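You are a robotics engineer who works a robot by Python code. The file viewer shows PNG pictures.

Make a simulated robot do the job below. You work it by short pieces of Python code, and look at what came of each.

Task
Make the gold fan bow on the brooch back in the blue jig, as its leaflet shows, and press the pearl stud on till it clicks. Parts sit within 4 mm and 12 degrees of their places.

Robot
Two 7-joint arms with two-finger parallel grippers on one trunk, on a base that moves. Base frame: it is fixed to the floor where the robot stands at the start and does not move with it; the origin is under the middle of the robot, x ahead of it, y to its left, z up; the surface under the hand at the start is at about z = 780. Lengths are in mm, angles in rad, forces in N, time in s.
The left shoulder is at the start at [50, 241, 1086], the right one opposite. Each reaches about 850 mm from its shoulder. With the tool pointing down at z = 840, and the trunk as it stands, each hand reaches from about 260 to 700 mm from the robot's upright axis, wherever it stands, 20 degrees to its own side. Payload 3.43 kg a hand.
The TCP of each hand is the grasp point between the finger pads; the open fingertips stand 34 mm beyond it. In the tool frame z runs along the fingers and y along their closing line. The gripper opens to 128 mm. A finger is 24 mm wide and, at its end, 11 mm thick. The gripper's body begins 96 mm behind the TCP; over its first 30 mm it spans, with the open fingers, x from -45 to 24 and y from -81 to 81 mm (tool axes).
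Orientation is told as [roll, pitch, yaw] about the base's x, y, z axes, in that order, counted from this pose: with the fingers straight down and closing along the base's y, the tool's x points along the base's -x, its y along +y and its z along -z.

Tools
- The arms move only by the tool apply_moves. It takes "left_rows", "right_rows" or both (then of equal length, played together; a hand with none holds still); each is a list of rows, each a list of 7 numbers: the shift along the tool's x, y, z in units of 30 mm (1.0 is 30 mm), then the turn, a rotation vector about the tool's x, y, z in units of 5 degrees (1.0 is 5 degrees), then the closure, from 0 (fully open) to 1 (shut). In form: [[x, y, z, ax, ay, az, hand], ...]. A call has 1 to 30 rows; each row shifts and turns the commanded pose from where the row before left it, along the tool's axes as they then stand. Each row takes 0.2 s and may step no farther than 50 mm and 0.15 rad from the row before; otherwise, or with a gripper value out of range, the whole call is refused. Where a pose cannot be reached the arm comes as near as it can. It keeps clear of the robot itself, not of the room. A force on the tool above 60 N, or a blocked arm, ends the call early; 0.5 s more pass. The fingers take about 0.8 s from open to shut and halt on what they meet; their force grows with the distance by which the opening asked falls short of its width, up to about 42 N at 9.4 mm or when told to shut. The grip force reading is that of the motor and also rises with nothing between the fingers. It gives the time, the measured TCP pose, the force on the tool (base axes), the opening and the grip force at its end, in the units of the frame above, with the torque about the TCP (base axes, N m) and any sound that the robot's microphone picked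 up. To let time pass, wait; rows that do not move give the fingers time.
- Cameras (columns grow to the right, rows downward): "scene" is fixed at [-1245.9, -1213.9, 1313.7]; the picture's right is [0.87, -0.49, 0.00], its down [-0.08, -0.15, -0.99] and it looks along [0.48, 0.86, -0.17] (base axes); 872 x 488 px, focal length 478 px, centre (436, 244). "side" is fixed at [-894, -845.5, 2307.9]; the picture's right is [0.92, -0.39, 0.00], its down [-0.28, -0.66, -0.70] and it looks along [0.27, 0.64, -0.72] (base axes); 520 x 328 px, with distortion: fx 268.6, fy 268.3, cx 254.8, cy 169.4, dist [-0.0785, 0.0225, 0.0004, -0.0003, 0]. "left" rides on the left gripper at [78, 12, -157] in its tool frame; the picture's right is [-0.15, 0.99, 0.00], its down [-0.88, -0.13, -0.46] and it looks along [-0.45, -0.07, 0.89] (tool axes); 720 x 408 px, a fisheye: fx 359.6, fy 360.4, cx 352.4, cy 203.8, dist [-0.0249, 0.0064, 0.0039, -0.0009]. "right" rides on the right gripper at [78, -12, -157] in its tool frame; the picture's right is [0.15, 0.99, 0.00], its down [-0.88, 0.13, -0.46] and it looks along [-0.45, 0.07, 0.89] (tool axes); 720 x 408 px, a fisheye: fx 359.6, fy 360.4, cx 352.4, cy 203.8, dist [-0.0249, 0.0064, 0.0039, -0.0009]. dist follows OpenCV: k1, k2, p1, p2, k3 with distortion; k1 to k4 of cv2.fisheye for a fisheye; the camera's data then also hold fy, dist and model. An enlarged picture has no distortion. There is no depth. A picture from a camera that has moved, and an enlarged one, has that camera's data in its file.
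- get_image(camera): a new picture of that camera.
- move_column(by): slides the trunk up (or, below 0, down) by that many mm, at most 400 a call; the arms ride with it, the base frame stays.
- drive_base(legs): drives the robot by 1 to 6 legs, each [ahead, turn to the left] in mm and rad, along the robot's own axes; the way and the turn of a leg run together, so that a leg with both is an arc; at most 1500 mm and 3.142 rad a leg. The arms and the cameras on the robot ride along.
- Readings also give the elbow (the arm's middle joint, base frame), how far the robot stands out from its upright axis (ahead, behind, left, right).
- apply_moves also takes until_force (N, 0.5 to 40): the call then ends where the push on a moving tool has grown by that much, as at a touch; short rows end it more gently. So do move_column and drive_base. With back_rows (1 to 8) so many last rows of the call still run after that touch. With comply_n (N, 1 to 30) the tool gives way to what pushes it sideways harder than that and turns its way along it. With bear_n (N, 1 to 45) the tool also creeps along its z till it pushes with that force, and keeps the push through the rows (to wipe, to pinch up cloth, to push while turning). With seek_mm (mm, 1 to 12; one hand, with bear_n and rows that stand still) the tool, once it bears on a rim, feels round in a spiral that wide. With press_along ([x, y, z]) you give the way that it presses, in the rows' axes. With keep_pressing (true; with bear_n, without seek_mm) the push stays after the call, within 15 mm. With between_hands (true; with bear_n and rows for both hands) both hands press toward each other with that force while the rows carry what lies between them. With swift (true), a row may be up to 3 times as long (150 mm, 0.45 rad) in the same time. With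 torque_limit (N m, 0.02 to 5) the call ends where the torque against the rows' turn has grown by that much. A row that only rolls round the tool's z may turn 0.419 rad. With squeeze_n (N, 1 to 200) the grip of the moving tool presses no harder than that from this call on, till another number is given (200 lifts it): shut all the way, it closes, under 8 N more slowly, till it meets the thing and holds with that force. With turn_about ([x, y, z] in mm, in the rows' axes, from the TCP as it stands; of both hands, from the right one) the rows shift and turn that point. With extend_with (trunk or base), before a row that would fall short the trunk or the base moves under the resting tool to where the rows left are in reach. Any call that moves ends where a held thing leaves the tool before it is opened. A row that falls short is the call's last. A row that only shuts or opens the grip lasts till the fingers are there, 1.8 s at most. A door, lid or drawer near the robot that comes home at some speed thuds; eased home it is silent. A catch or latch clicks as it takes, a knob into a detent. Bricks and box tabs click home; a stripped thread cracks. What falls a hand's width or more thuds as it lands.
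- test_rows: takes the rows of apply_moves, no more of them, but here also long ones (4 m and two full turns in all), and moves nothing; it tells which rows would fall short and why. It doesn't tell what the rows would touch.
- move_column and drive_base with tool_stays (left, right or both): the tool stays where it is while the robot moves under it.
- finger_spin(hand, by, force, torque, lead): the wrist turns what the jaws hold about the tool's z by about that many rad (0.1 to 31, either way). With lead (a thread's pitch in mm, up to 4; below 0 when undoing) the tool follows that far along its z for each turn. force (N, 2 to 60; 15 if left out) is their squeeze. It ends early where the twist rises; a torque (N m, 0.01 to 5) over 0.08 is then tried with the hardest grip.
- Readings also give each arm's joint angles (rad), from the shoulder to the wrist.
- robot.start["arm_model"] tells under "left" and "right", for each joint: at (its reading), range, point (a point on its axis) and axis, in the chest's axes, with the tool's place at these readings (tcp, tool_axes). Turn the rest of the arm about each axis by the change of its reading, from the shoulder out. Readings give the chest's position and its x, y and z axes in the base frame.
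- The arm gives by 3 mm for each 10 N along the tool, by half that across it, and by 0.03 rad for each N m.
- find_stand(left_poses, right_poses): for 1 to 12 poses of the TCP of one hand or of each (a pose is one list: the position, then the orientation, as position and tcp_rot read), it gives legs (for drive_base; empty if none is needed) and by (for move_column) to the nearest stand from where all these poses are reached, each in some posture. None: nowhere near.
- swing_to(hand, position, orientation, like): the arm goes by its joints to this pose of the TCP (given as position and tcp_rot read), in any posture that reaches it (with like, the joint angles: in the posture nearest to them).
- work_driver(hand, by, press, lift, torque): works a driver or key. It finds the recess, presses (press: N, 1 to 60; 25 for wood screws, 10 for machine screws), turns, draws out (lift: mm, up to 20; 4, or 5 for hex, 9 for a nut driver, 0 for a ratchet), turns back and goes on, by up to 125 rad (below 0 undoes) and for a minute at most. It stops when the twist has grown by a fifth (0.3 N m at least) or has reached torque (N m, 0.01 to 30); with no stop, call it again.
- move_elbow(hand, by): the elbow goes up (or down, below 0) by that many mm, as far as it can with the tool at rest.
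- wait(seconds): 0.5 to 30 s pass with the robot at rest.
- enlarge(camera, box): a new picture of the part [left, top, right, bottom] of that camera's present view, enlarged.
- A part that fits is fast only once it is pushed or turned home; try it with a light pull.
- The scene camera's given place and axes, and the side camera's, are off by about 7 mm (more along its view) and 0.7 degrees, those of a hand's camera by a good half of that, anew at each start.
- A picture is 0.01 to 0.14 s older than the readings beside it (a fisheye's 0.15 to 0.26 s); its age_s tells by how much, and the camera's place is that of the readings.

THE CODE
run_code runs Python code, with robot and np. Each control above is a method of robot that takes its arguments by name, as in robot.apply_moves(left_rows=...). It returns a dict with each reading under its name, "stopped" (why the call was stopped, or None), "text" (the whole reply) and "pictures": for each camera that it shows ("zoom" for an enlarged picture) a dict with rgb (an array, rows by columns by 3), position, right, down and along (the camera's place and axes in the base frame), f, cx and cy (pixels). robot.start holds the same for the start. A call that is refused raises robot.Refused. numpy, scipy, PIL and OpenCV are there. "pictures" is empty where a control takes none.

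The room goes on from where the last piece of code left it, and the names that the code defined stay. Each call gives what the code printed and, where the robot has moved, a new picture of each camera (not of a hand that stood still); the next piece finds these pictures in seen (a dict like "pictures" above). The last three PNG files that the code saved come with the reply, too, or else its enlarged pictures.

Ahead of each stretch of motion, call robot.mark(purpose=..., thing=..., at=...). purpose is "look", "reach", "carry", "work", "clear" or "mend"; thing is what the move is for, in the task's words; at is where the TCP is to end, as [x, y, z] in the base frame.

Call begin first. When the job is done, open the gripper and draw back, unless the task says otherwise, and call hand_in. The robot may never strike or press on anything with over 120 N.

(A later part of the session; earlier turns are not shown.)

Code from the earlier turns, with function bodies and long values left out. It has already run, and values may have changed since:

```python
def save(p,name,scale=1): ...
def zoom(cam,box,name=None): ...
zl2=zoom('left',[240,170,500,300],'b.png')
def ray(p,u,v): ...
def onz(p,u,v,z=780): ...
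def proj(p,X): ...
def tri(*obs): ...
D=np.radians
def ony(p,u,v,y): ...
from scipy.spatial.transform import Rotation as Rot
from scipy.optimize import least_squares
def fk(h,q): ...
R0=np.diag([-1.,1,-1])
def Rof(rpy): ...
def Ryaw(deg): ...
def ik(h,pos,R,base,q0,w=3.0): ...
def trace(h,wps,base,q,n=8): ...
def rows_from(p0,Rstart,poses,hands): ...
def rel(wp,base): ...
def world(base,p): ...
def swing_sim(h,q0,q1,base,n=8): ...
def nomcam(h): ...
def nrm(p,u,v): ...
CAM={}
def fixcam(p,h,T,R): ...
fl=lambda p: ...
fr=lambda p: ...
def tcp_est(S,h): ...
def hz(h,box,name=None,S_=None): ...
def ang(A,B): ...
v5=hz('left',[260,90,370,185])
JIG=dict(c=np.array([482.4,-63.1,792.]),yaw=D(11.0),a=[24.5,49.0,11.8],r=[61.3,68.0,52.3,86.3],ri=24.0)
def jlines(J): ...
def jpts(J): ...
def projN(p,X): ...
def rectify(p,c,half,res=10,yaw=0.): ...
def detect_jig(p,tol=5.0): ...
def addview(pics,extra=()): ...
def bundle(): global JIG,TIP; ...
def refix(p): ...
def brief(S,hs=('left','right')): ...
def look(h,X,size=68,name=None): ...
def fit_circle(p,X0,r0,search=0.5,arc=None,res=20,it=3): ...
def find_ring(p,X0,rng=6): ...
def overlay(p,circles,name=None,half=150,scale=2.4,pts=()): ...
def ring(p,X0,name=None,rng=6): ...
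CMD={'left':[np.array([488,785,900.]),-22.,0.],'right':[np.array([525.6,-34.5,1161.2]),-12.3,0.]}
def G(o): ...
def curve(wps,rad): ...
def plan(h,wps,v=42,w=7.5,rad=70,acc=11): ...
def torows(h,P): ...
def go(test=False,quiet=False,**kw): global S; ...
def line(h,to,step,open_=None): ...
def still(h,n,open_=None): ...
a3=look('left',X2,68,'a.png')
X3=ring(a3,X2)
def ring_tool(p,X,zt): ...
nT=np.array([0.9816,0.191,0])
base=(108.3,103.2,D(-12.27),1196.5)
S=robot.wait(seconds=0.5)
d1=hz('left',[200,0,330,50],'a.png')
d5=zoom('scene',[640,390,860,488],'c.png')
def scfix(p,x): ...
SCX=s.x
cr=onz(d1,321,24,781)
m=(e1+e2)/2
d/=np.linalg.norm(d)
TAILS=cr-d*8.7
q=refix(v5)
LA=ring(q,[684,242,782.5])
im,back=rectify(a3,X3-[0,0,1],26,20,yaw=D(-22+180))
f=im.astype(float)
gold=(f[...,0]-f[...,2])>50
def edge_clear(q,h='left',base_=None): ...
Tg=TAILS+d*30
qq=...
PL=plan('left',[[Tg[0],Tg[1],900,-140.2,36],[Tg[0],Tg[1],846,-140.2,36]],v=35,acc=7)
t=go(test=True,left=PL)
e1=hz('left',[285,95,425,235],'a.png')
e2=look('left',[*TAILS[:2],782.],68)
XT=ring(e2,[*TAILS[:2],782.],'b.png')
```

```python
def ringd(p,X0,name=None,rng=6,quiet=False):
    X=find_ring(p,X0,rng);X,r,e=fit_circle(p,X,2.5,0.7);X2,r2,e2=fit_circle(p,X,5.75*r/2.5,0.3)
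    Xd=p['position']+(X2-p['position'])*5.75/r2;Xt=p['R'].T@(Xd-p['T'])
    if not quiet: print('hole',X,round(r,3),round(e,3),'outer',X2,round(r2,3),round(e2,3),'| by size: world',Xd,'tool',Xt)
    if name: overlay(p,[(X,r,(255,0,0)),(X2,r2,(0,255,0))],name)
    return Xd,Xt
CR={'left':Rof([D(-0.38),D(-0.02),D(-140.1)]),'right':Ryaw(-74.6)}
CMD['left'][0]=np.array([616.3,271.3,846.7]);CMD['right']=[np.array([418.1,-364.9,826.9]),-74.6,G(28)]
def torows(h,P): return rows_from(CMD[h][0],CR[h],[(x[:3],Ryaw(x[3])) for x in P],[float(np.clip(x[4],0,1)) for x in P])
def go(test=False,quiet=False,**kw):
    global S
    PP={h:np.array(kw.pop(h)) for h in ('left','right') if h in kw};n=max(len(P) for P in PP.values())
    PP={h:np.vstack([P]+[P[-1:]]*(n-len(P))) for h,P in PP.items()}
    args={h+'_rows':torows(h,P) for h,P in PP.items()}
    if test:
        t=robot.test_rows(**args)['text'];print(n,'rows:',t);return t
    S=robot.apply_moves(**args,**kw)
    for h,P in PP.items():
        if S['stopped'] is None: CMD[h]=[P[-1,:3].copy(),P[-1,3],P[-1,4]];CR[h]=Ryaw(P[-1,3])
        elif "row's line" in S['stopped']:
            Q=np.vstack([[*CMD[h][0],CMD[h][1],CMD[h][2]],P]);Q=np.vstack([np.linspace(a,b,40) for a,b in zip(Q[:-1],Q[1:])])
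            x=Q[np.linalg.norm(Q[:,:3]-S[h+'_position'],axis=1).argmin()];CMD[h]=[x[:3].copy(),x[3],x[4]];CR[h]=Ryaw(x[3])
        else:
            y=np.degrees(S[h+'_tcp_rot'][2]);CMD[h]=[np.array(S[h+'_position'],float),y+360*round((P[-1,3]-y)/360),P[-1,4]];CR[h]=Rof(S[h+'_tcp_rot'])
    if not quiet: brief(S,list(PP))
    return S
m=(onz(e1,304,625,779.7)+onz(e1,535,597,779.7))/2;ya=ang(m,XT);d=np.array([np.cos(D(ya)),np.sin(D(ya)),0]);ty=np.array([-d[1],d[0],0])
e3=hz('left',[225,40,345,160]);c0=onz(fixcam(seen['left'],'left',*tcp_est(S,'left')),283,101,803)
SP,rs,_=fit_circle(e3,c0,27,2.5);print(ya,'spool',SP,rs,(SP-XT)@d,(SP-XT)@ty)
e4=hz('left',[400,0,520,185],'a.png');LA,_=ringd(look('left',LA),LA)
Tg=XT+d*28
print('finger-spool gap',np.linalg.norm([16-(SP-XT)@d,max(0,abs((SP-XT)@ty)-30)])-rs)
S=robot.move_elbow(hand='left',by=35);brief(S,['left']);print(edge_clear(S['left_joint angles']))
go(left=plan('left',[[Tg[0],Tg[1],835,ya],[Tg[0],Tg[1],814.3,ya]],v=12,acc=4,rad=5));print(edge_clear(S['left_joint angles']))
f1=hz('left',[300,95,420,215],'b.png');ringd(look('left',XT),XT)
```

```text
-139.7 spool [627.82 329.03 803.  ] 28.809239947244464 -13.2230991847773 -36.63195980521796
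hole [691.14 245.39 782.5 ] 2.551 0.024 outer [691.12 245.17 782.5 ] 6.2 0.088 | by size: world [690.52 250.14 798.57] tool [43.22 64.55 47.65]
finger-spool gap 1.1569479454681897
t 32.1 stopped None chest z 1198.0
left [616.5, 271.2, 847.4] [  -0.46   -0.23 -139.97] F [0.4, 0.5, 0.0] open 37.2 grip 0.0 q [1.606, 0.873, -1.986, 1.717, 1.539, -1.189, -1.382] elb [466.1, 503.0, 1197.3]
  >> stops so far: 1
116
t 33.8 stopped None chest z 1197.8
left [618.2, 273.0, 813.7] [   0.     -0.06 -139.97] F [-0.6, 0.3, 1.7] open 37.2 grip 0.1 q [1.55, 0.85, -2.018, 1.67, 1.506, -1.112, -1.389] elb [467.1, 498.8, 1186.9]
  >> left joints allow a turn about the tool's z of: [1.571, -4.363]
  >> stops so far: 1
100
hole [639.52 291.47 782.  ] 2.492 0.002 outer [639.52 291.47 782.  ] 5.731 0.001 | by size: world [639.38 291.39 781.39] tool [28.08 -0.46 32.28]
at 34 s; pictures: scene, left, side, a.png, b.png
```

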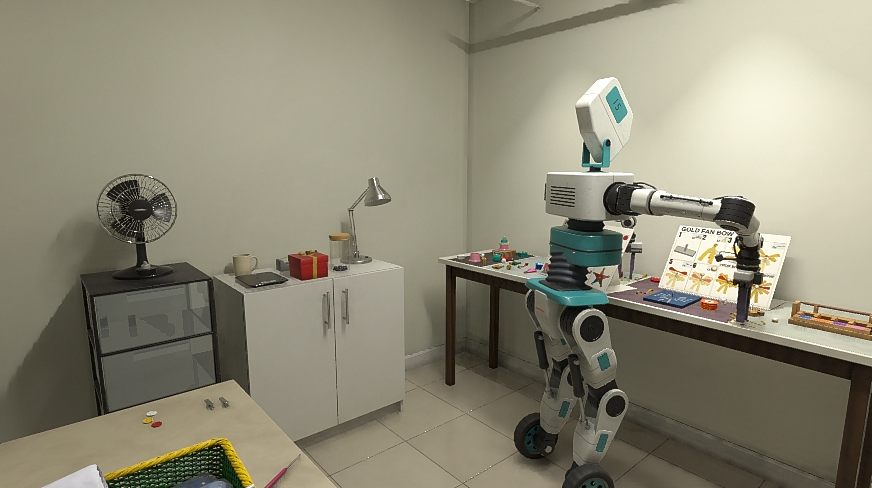

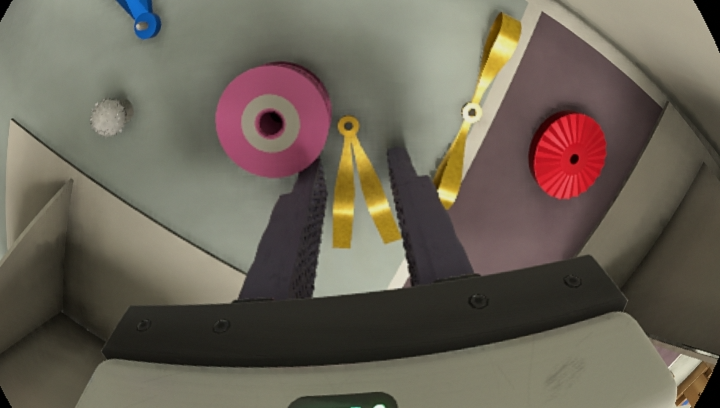

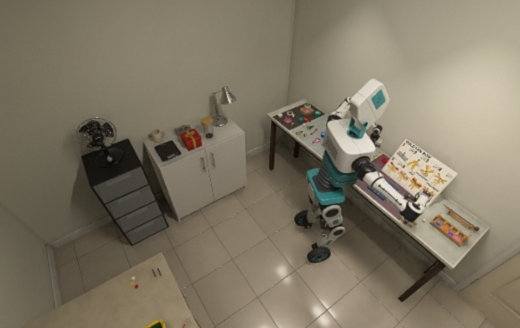

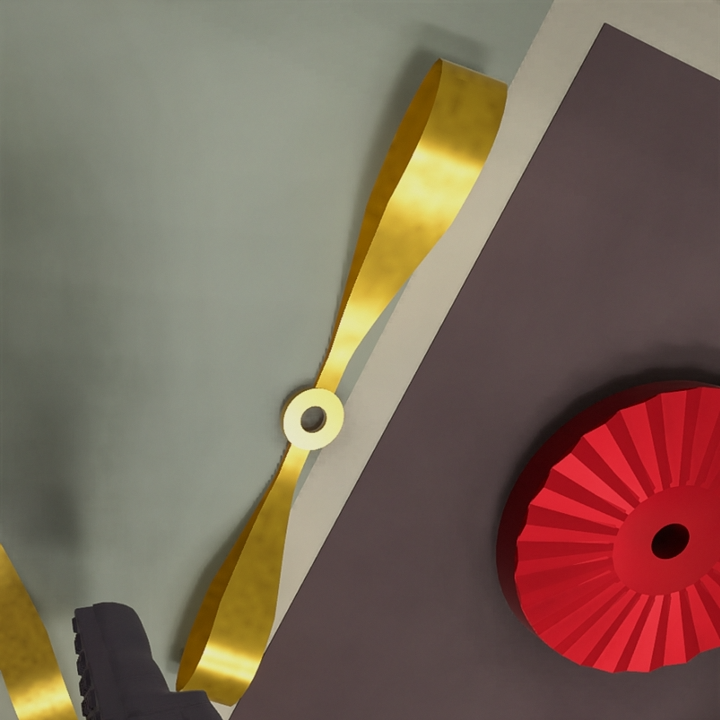

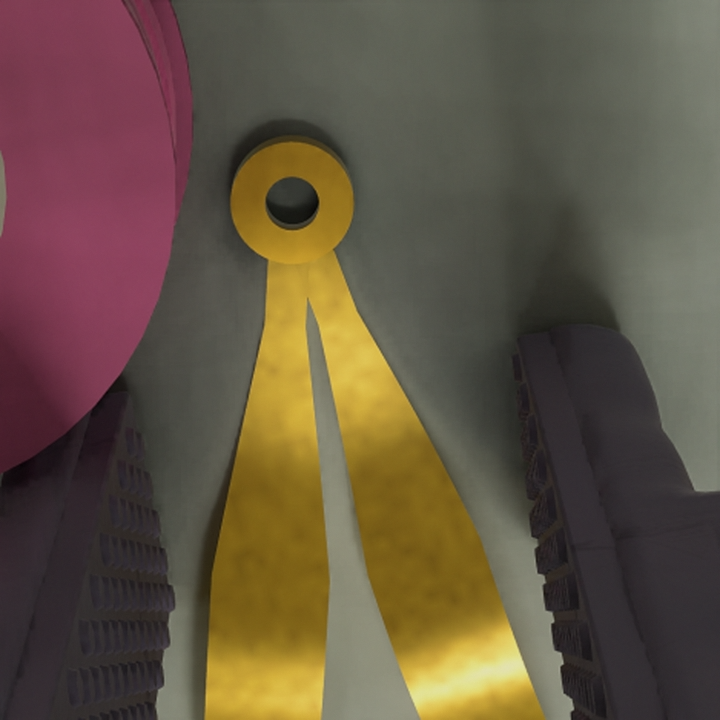

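```python
go(left=still('left',1,0),squeeze_n=12)
f2=hz('left',[300,95,420,255]);Xa,Xta=ringd(look('left',XT),XT)
p=CMD['left'][0]
if 15<S['left_opening']<36:
    go(left=plan('left',[[*(p+d*2+[0,0,4]),ya],[*(p+d*12+[0,0,10]),ya]],v=6,acc=3,rad=3))
    T,R=tcp_est(S,'left');Xg=T+R@Xta
    f3=hz('left',[300,95,420,255]);Xb,Xtb=ringd(look('left',Xg),Xg)
    save(np.hstack([f2['rgb'],f3['rgb']]),'a.png')
    zoom('scene',[605,262,655,290],'b.png')
```

```text
t 34.9 stopped None chest z 1197.8
left [619.5, 274.8, 815.5] [   0.06    0.06 -139.57] F [-0.3, 0.6, 0.2] open 27.2 grip 8.2 q [1.55, 0.85, -2.016, 1.669, 1.506, -1.112, -1.384] elb [467.1, 498.8, 1186.9]
  >> left joints allow a turn about the tool's z of: [1.571, -4.363]
  >> stops so far: 1
hole [640.33 292.69 782.  ] 2.525 0.004 outer [640.33 292.69 782.  ] 5.805 0.001 | by size: world [640.75 292.93 783.82] tool [27.9  -0.06 31.71]
t 36.2 stopped None chest z 1197.8
left [610.1, 264.9, 823.8] [   0.06    0.06 -139.57] F [0.2, -0.4, -0.1] open 27.0 grip 8.2 q [1.567, 0.853, -2.009, 1.719, 1.499, -1.134, -1.339] elb [470.3, 499.9, 1190.1]
  >> left joints allow a turn about the tool's z of: [1.571, -4.363]
  >> stops so far: 1
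hole [631.35 283.09 792.12] 2.496 0.002 outer [631.34 283.09 792.12] 5.742 0.0 | by size: world [631.28 283.06 791.86] tool [27.87 -0.12 31.97]
at 36 s; pictures: scene, left, side, a.png, b.png
```

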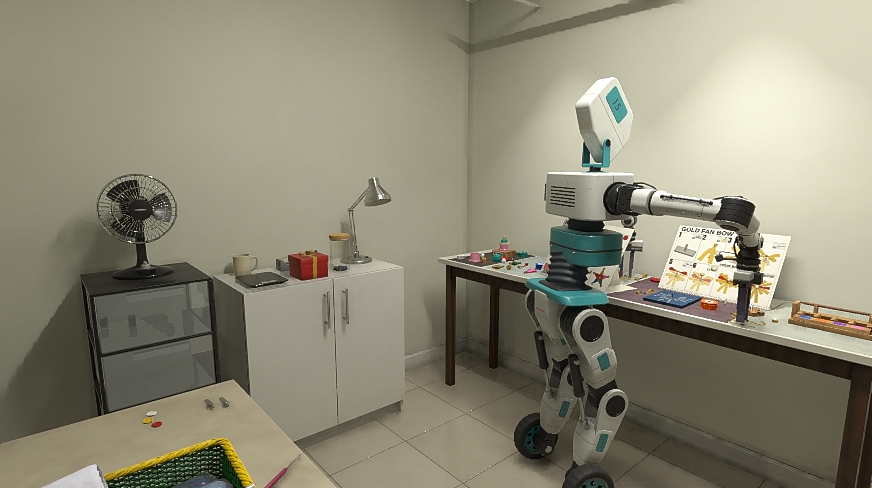

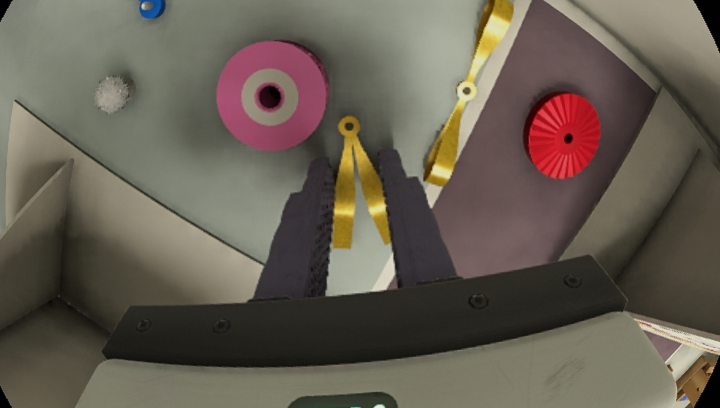

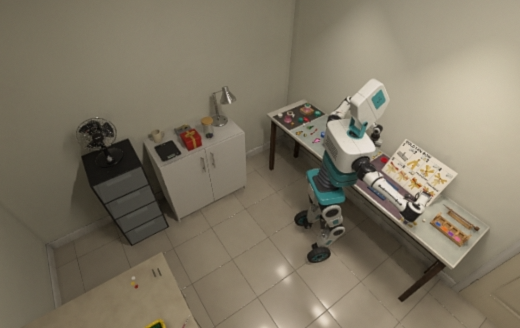

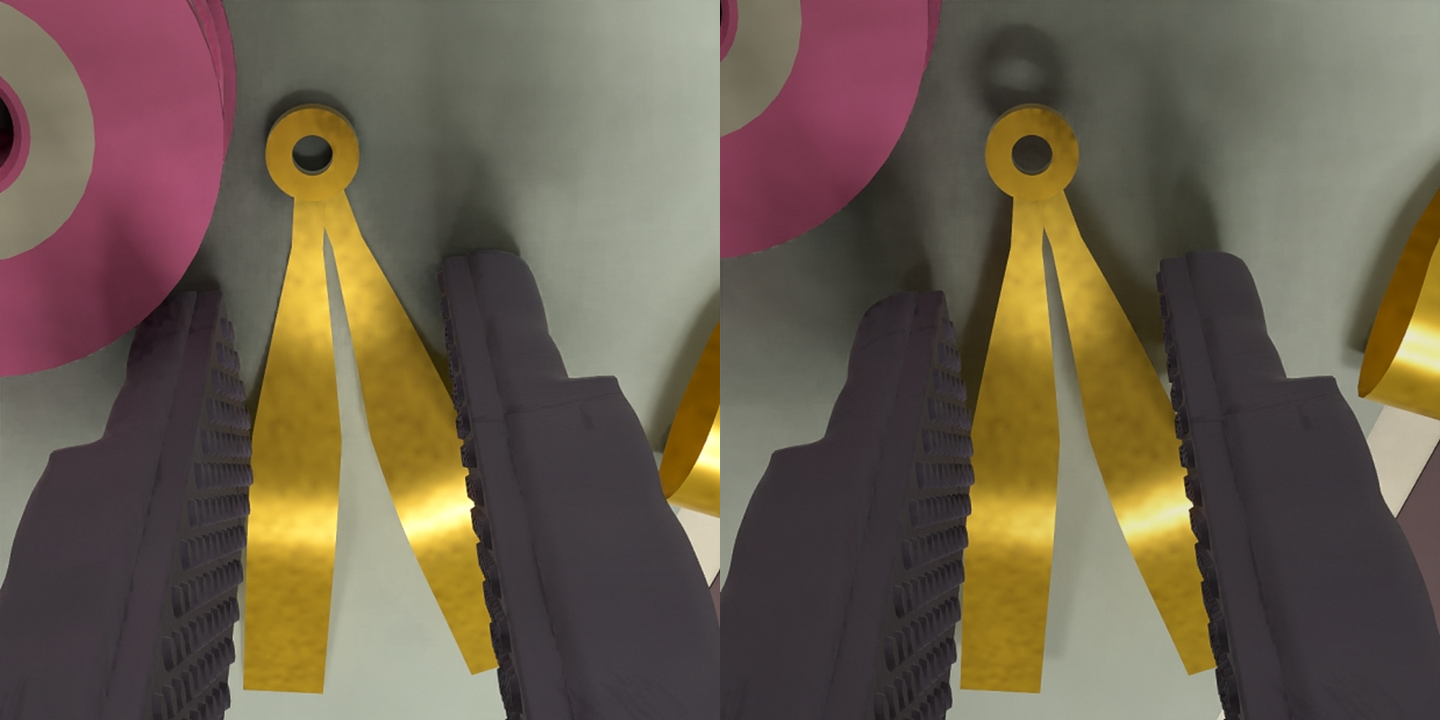

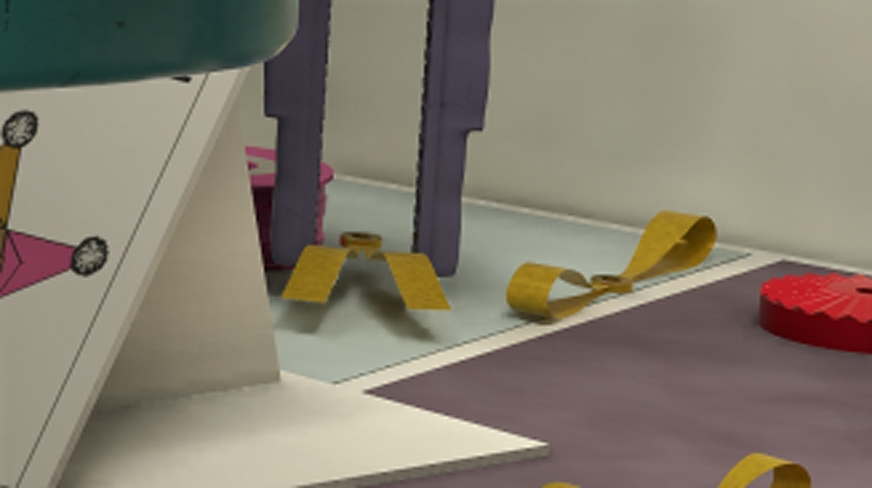

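```python
JY=np.degrees(JIG['yaw'])
yt=JY-180
def tcp_for(Xring,Xt,yaw): return np.array(Xring)-Ryaw(yaw)@Xt
Th=tcp_for(TIP+[0,0,2.4+8],Xtb,yt);print(Th)
p=CMD['left'][0]
W=[[p[0]-8,p[1]-15,858,ya],[572,110,864,-150],[535,0,866,-163],[Th[0]+6,Th[1]+5,866,yt],[*Th,yt]]
qq=np.array(S['left_joint angles']);PL=plan('left',W,v=28,w=5,rad=50,acc=5)
cl=[]
for x in PL: qq,e,_=ik('left',x[:3],Ryaw(x[3]),base,qq);cl.append(edge_clear(qq))
qq,e,_=ik('left',Th-[0,0,33],Ryaw(yt),base,qq);print(cl,edge_clear(qq))
t=go(test=True,left=PL)
if t.startswith('every row') and min(cl)>90:
    robot.mark(purpose='carry',thing='gold ribbon tails',at=[float(Th[0]),float(Th[1]),824])
    go(left=PL)
    T,R=tcp_est(S,'left');Xg=T+R@Xtb
    g1=look('left',Xg,68,'a.png');Xc,Xtc=ringd(g1,Xg)
    g2=hz('left',[225,0,475,250],'b.png')
    g3=zoom('scene',[645,275,700,310],'c.png')
```

```text
[454.81 -69.17 856.51]
[105, 109, 115, 120, 122, 123, 123, 122, 119, 115, 112, 111, 109, 108, 108, 108, 108, 108, 106, 104] 82
20 rows: every row is in reach
t 40.5 stopped None chest z 1195.0
left [453.5, -69.2, 856.2] [   0.23   -0.23 -169.31] F [-0.8, 0.5, 0.3] open 26.9 grip 7.1 q [1.538, -0.093, -1.864, 1.48, 1.566, -1.274, -1.164] elb [496.9, 218.6, 1179.4]
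  >> left joints allow a turn about the tool's z of: [1.745, -4.189]
  >> stops so far: 1
hole [480.76 -64.07 824.12] 2.508 0.001 outer [480.76 -64.07 824.12] 5.763 0.0 | by size: world [480.87 -64.06 824.53] tool [27.97 -0.1  31.56]
at 41 s; pictures: scene, left, side, a.png, b.png, c.png
```

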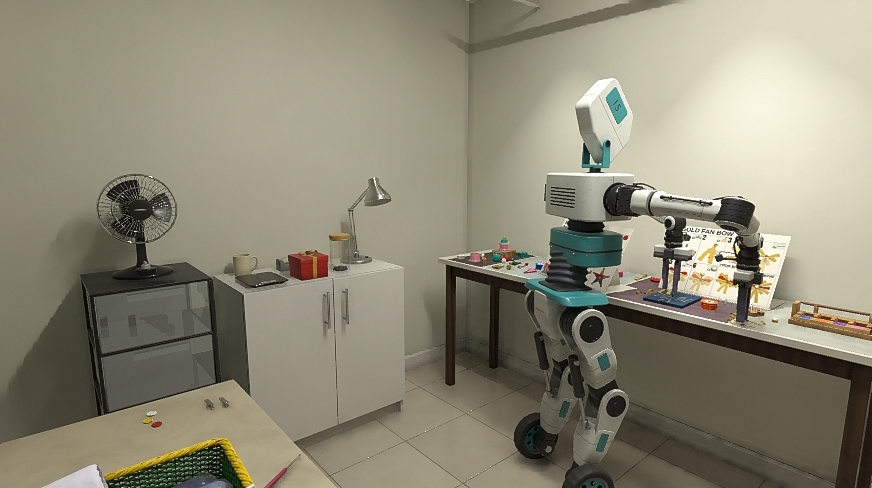

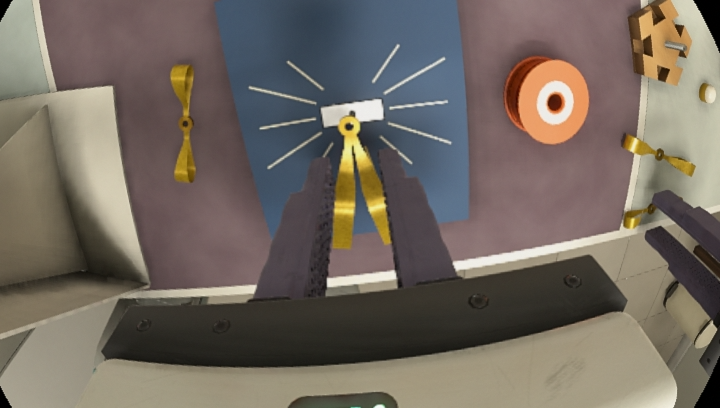

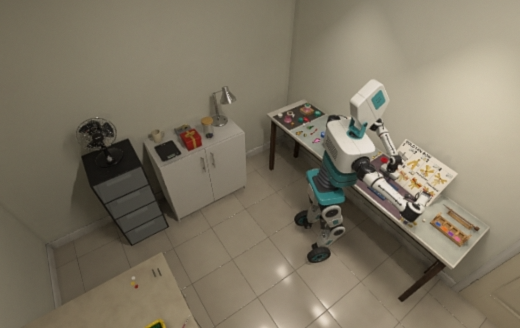

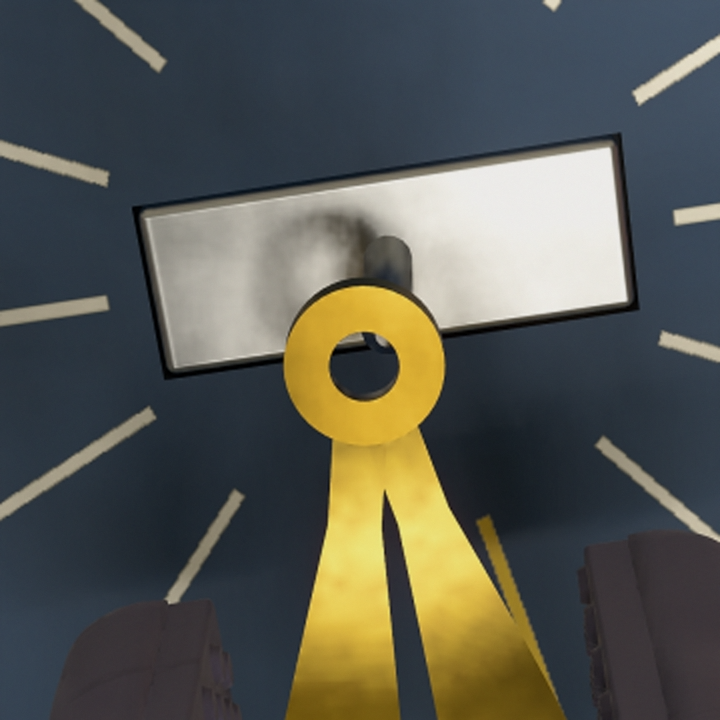

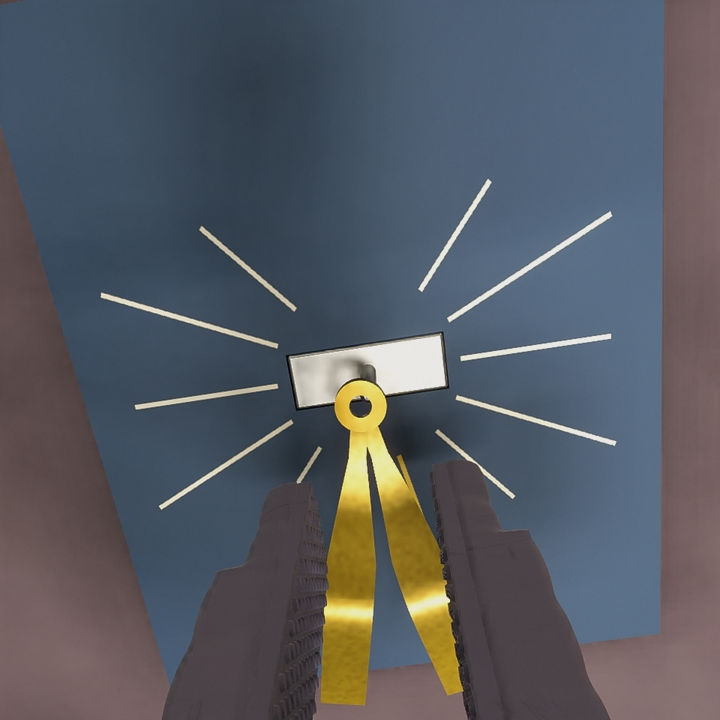

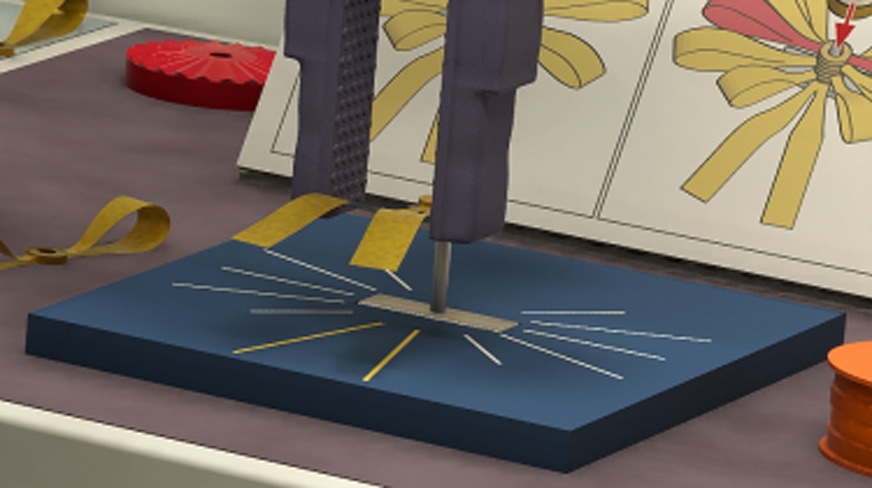

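```python
def pnp(pics,extra=(),quiet=False):
    p0_=pics[0];h=p0_['h'];M=jpts(JIG);o=[]
    for p in pics:
        for k,uv in detect_jig(p).items(): o.append((M[k],nrm(p,*uv),p['f']))
    for p,X,uv in extra: o.append((np.array(X),nrm(p,*uv),p['f']))
    X=np.array([a for a,_,_ in o]);N=np.array([a for _,a,_ in o]);F=np.array([[min(a,1500)] for _,_,a in o])
    def f(d):
        R=Rot.from_rotvec(d[3:]).as_matrix()@p0_['R'];t,Rc=CAM[h];c=(X-(p0_['T']+d[:3]+R@t))@(R@Rc)
        return np.r_[((c[:,:2]/c[:,2:]-N)*F/0.5).ravel(),d[:3]/2,d[3:]/0.003]
    s=least_squares(f,np.zeros(6),loss='cauchy',f_scale=2,x_scale=[1,1,1,.003,.003,.003]) if False else least_squares(f,np.zeros(6),loss='soft_l1',x_scale=[1,1,1,.003,.003,.003])
    T=p0_['T']+s.x[:3];R=Rot.from_rotvec(s.x[3:]).as_matrix()@p0_['R']
    if not quiet: print(len(o),'pts, rms %.2f max %.1f'%(np.sqrt(np.mean(s.fun**2)),abs(s.fun).max()),'T',T,'dT',s.x[:3],'rpy',np.degrees(Rot.from_matrix(R@R0).as_euler('xyz')))
    return T,R
T,R=pnp([g1,g2]);print('ring',T+R@Xtc,'tip',TIP,'tip px',proj(fixcam(g1,'left',T,R),TIP))
overlay(g1,[(Xc,2.5,(255,0,0))],'a.png',half=60,scale=6);print(proj(g1,Xc))
print('ring size vs jig scale check: r', JIG['r'])
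```

```text
28 pts, rms 0.59 max 1.4 T [455.5  -67.24 857.83] dT [2.   1.96 1.63] rpy [   0.13   -0.27 -169.29]
ring [482.83 -62.04 826.14] tip [482.16 -63.86 814.14] tip px [388.59 333.35]
Traceback (most recent call last):
  File "code37", line 16, in <module>
    overlay(g1,[(Xc,2.5,(255,0,0))],'a.png',half=60,scale=6);print(proj(g1,Xc))
    ~~~~~~~^^^^^^^^^^^^^^^^^^^^^^^^^^^^^^^^^^^^^^^^^^^^^^^^^
  File "code22", line 28, in overlay
    im=cv2.warpAffine(p['rgb'],M,(n,n),flags=cv2.INTER_CUBIC)
cv2.error: OpenCV(4.12.0) /io/opencv/modules/imgproc/src/imgwarp.cpp:2729: error: (-215:Assertion failed) (M0.type() == CV_32F || M0.type() == CV_64F) && M0.rows == 2 && M0.cols == 3 in function 'warpAffine'
at 41 s; pictures: none, as the robot has not moved
```

```python
_ov=overlay
def overlay(p,circles,name=None,half=150,scale=2.4): return _ov(p,circles,name,half,float(scale))
addview([g1,g2]);bundle()
T,R=pnp([g1,g2]);gq=fixcam(g1,'left',T,R);Xc,Xtc=ringd(refix(g1),Xc);print('ring',T+R@Xtc,'tip',TIP,proj(gq,TIP))
overlay(gq,[(T+R@Xtc+[4,0,0],0,(0,0,0)),(T+R@Xtc,2.5,(255,0,0)),(TIP,1.0,(0,255,0)),(TIP-[0,0,2],2.0,(0,255,255)),(JIG['c'],2.0,(0,255,0))],'a.png',half=100,scale=5)
```

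```text
28 obs
rms 0.47 max 2.2 {'c': array([480.89, -65.38, 787.94]), 'yaw': np.float64(0.18602363369369135), 'a': array([24.45, 48.95, 11.95]), 'r': array([62.28, 69.25, 53.16, 87.35]), 'ri': np.float64(23.982250255063867)} tip [480.98 -65.32 812.4 ] sd [0.57 0.54 0.82] fw 0.9750804227454918
left [-0.49 -2.48 -0.64] [ 0.18 -0.05  0.08]
right [-5.96  2.06  9.88] [0.46 0.1  0.52]
right [-1.3   0.25  0.  ] [0.28 0.62 0.36]
right [ 0.33 -0.88 -0.23] [-1.03 -0.35 -0.27]
left [-0.11  0.01 -0.11] [ 0.06  0.12 -0.2 ]
left [0.8  0.5  0.34] [0.26 0.05 0.11]
28 pts, rms 0.54 max 1.7 T [454.34 -68.79 856.62] dT [0.84 0.41 0.42] rpy [   0.14   -0.24 -169.32]
hole [480.93 -64.1  824.53] 2.507 0.002 outer [480.93 -64.08 824.53] 5.749 0.001 | by size: world [480.93 -64.08 824.5 ] tool [28.03 -0.07 31.59]
ring [481.75 -63.63 824.92] tip [480.98 -65.32 812.4 ] [386.82 332.95]
at 41 s; pictures: a.png
```

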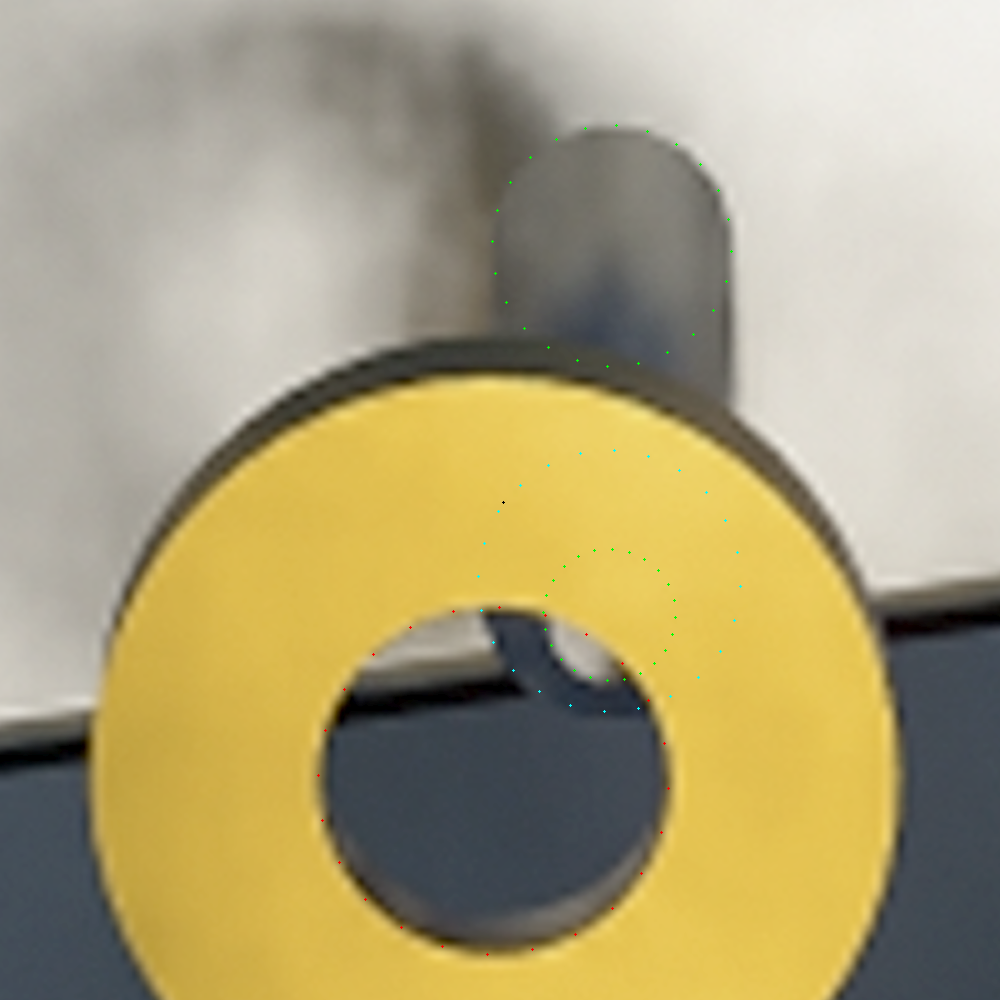

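```python
def align(h,Xt,name='a.png',wide=(225,0,475,250)):
    T,R=tcp_est(S,h);Xg=T+R@Xt
    g1=look(h,Xg,68);Xc,Xtc=ringd(g1,Xg,rng=3);g2=hz(h,list(wide))
    T,R=pnp([g1,g2]);gq=fixcam(g1,h,T,R);Xr=T+R@Xtc
    print('ring - tip',Xr-TIP,'ring top over jig',round(Xr[2]-JIG['c'][2],2))
    im=overlay(gq,[(Xr,2.5,(255,0,0)),(Xr,5.75,(255,0,0)),(TIP,1.0,(0,255,0)),(TIP-[0,0,2],2.0,(0,255,255))],None,half=120,scale=3)
    save(np.hstack([im,g2['rgb']]),name)
    return Xr-TIP,Xtc,(g1,g2)
p=CMD['left'][0]
go(left=plan('left',[[*(p+[-0.72,-1.75,-5]),yt],[*(p+[-0.72,-1.75,-8.3]),yt]],v=4,acc=2,rad=2))
err,Xtc,gg=align('left',Xtc);print(edge_clear(S['left_joint angles']))
```

```text
t 41.5 stopped None chest z 1195.0
left [454.3, -71.8, 848.2] [   0.23   -0.23 -169.31] F [-1.0, 0.0, 0.9] open 26.9 grip 7.9 q [1.52, -0.101, -1.873, 1.461, 1.555, -1.265, -1.168] elb [496.1, 212.9, 1173.7]
  >> left joints allow a turn about the tool's z of: [1.745, -4.189]
  >> stops so far: 1
hole [481.71 -66.7  816.5 ] 2.501 0.001 outer [481.71 -66.69 816.5 ] 5.754 0.001 | by size: world [481.75 -66.69 816.65] tool [28.05 -0.05 31.44]
28 pts, rms 0.59 max 1.9 T [453.83 -71.29 847.15] dT [-0.47  0.51 -1.05] rpy [   0.14   -0.27 -169.31]
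ring - tip [ 0.27 -0.82  3.18] ring top over jig 27.64
99
at 42 s; pictures: scene, left, side, a.png
```

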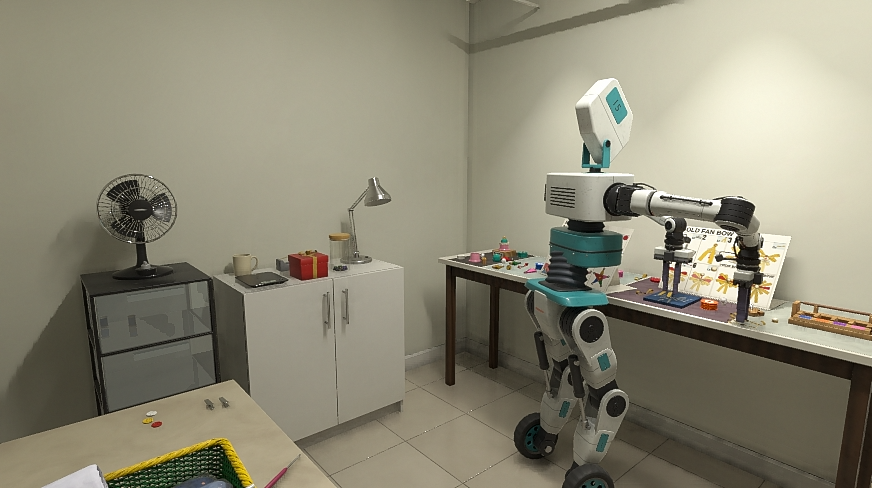

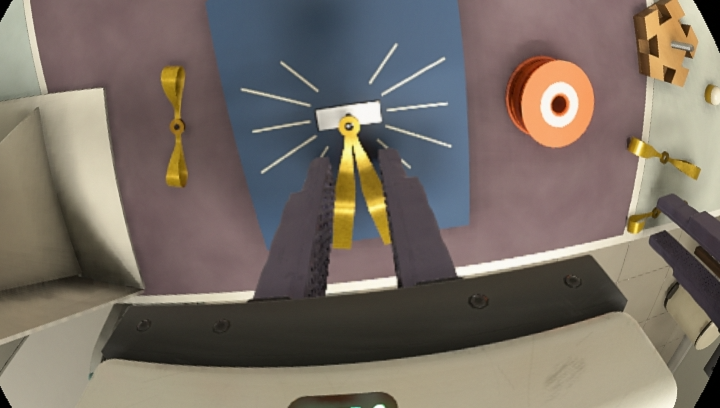

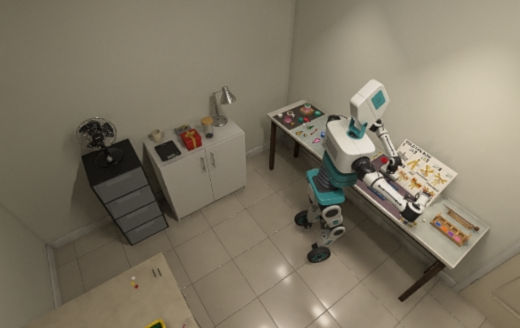

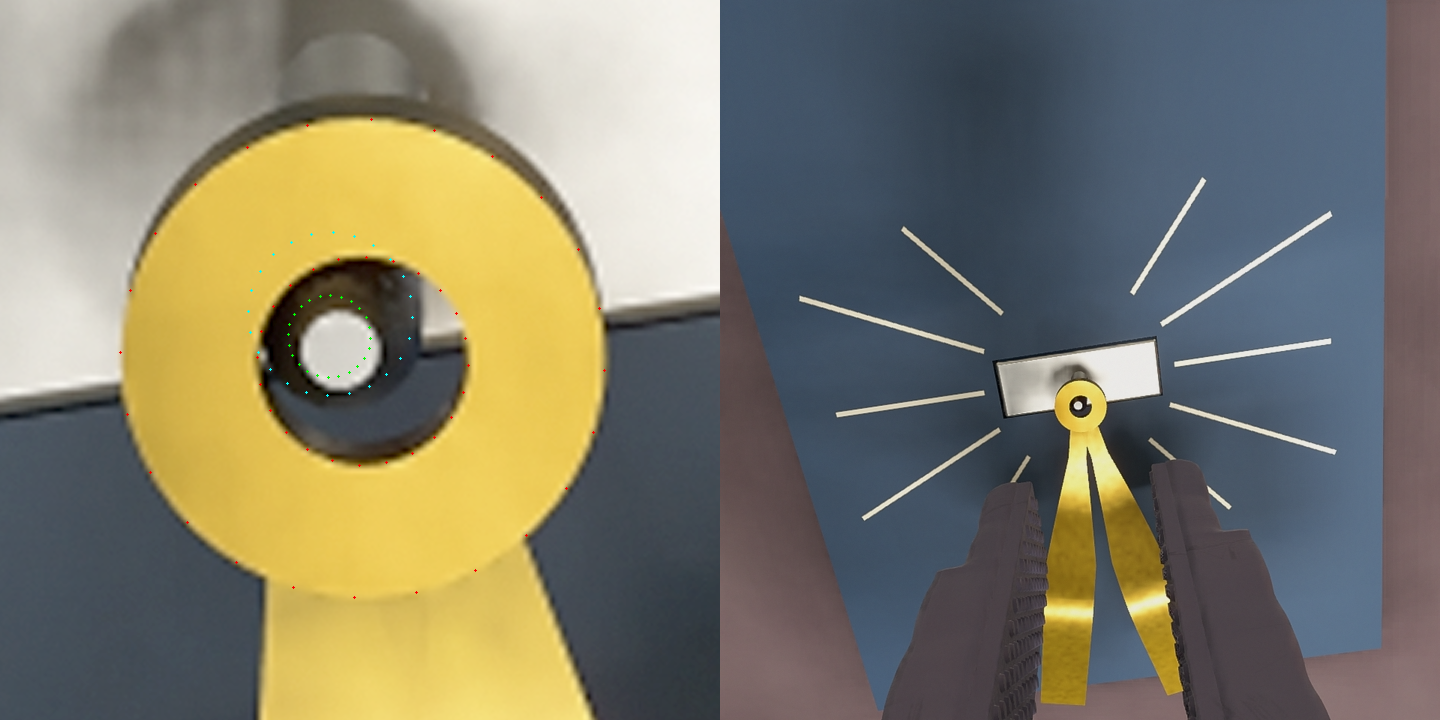

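```python
err,Xtc,gg2=align('left',Xtc)
T,R=pnp(list(gg2));q2=fixcam(gg2[0],'left',T,R)
T0,R0_=pnp([g1,g2]);q1=fixcam(g1,'left',T0,R0_)
save(np.hstack([rectify(q,JIG['c'],28,13,yaw=JIG['yaw'])[0] for q in (q1,q2)]),'b.png')
print(gg2[0]['age_s'],gg[0]['age_s'])
```

```text
hole [481.75 -66.69 816.65] 2.509 0.001 outer [481.76 -66.7  816.65] 5.74 0.002 | by size: world [481.67 -66.7  816.31] tool [27.97 -0.06 31.78]
28 pts, rms 0.58 max 1.9 T [453.83 -71.28 847.16] dT [-0.47  0.52 -1.04] rpy [   0.14   -0.27 -169.31]
ring - tip [ 0.19 -0.82  2.86] ring top over jig 27.31
28 pts, rms 0.58 max 1.9 T [453.83 -71.28 847.16] dT [-0.47  0.52 -1.04] rpy [   0.14   -0.27 -169.31]
28 pts, rms 0.54 max 1.7 T [454.34 -68.79 856.62] dT [0.84 0.41 0.42] rpy [   0.14   -0.24 -169.32]
0.205 0.205
at 42 s; pictures: a.png, b.png
```

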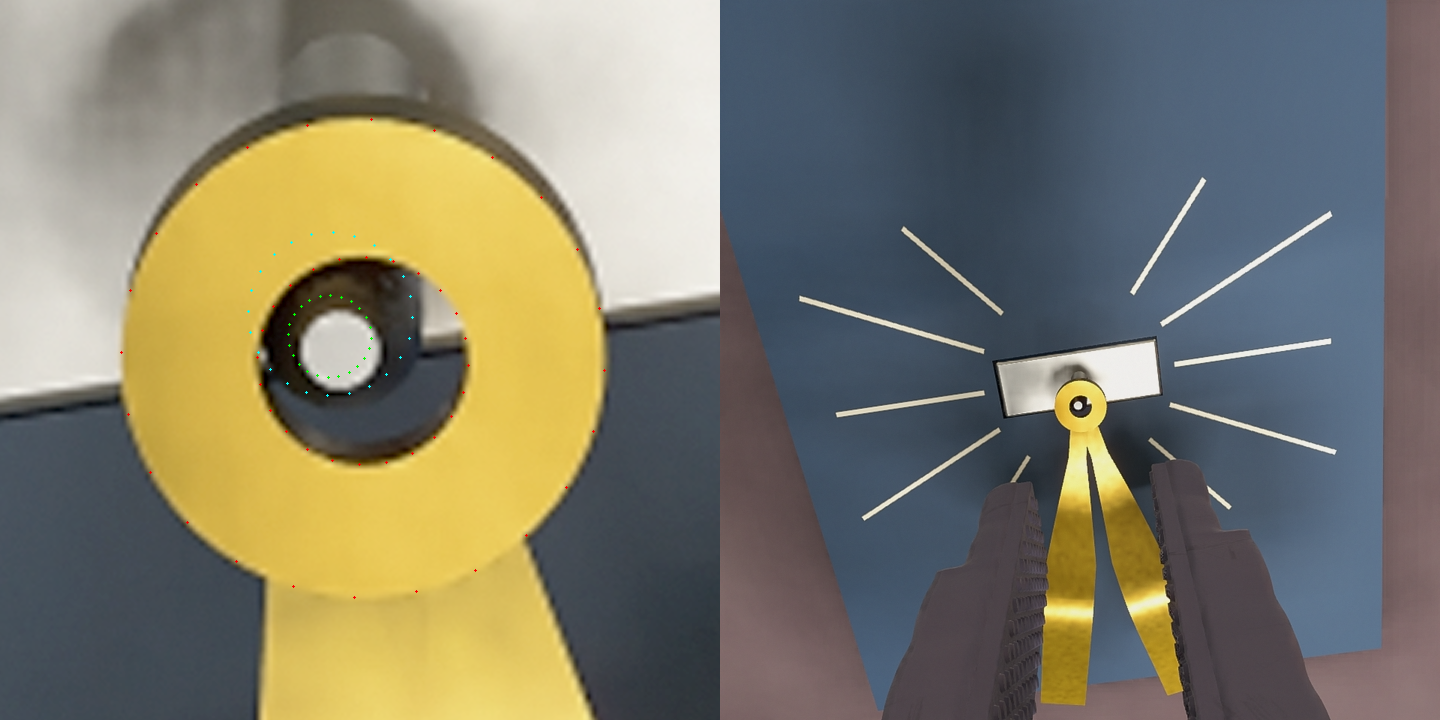

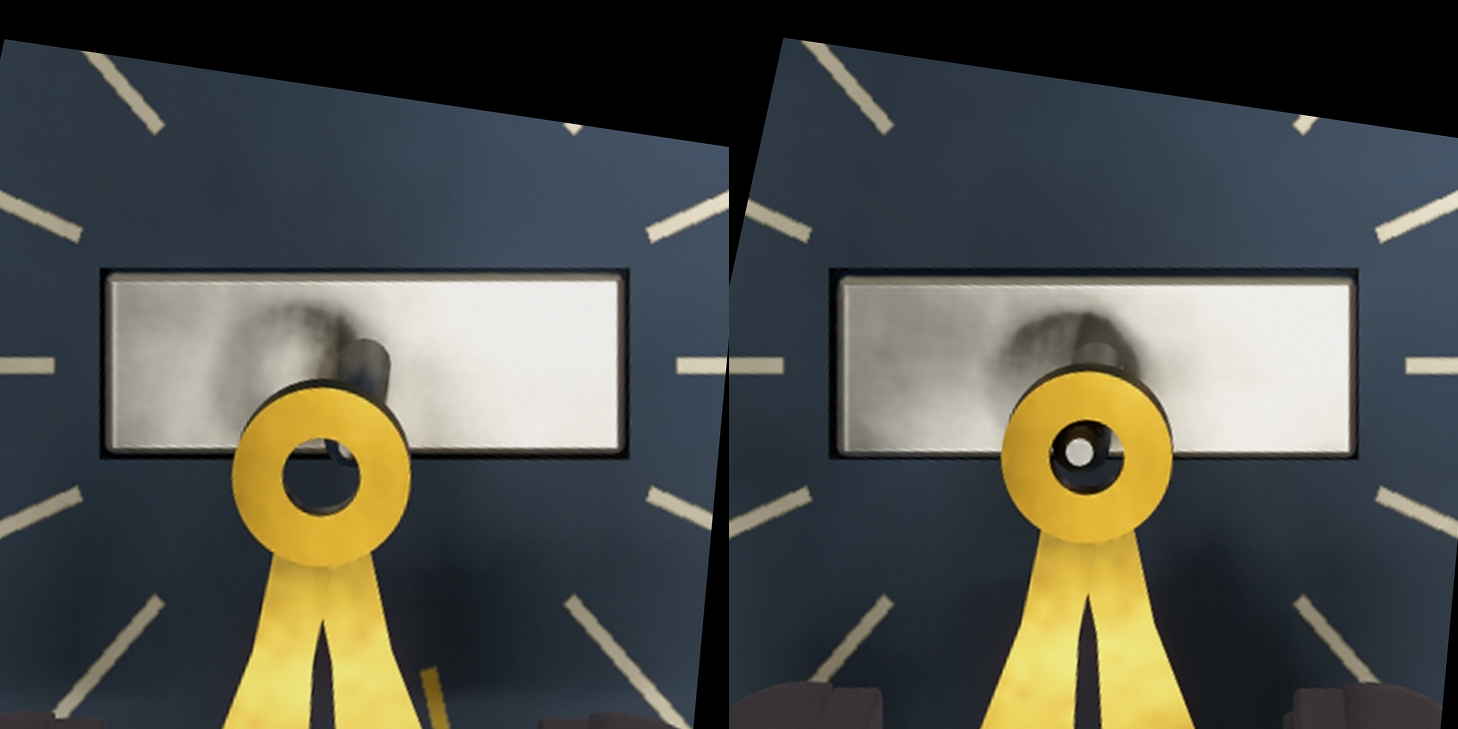

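```python
p=CMD['left'][0]
go(left=np.array([[*(p+[-0.05,0.4,-0.5]),yt,1],[*(p+[-0.1,0.65,-2]),yt,1],[*(p+[-0.1,0.65,-4]),yt,1],[*(p+[-0.1,0.65,-6]),yt,1],[*(p+[-0.1,0.65,-7]),yt,1]]),until_force=4)
err,Xtd,gg3=align('left',Xtc)
zoom('scene',[645,275,700,310],'b.png')
```

```text
t 43.0 stopped None chest z 1197.8
left [453.3, -71.2, 841.8] [  -0.23    0.06 -169.31] F [1.1, -0.1, 0.4] open 26.9 grip 8.4 q [1.518, -0.112, -1.899, 1.452, 1.555, -1.248, -1.164] elb [495.1, 211.4, 1174.8]
  >> left joints allow a turn about the tool's z of: [1.745, -4.189]
  >> stops so far: 1
hole [480.77 -65.81 810.05] 2.523 0.004 outer [480.77 -65.82 810.05] 5.754 0.001 | by size: world [480.8  -65.82 810.18] tool [27.99 -0.06 31.65]
27 pts, rms 0.56 max 1.4 T [453.35 -70.3  841.35] dT [ 0.05  0.9  -0.45] rpy [  -0.26    0.03 -169.34]
ring - tip [-0.14  0.4  -2.68] ring top over jig 21.78
at 43 s; pictures: scene, left, side, a.png, b.png
```

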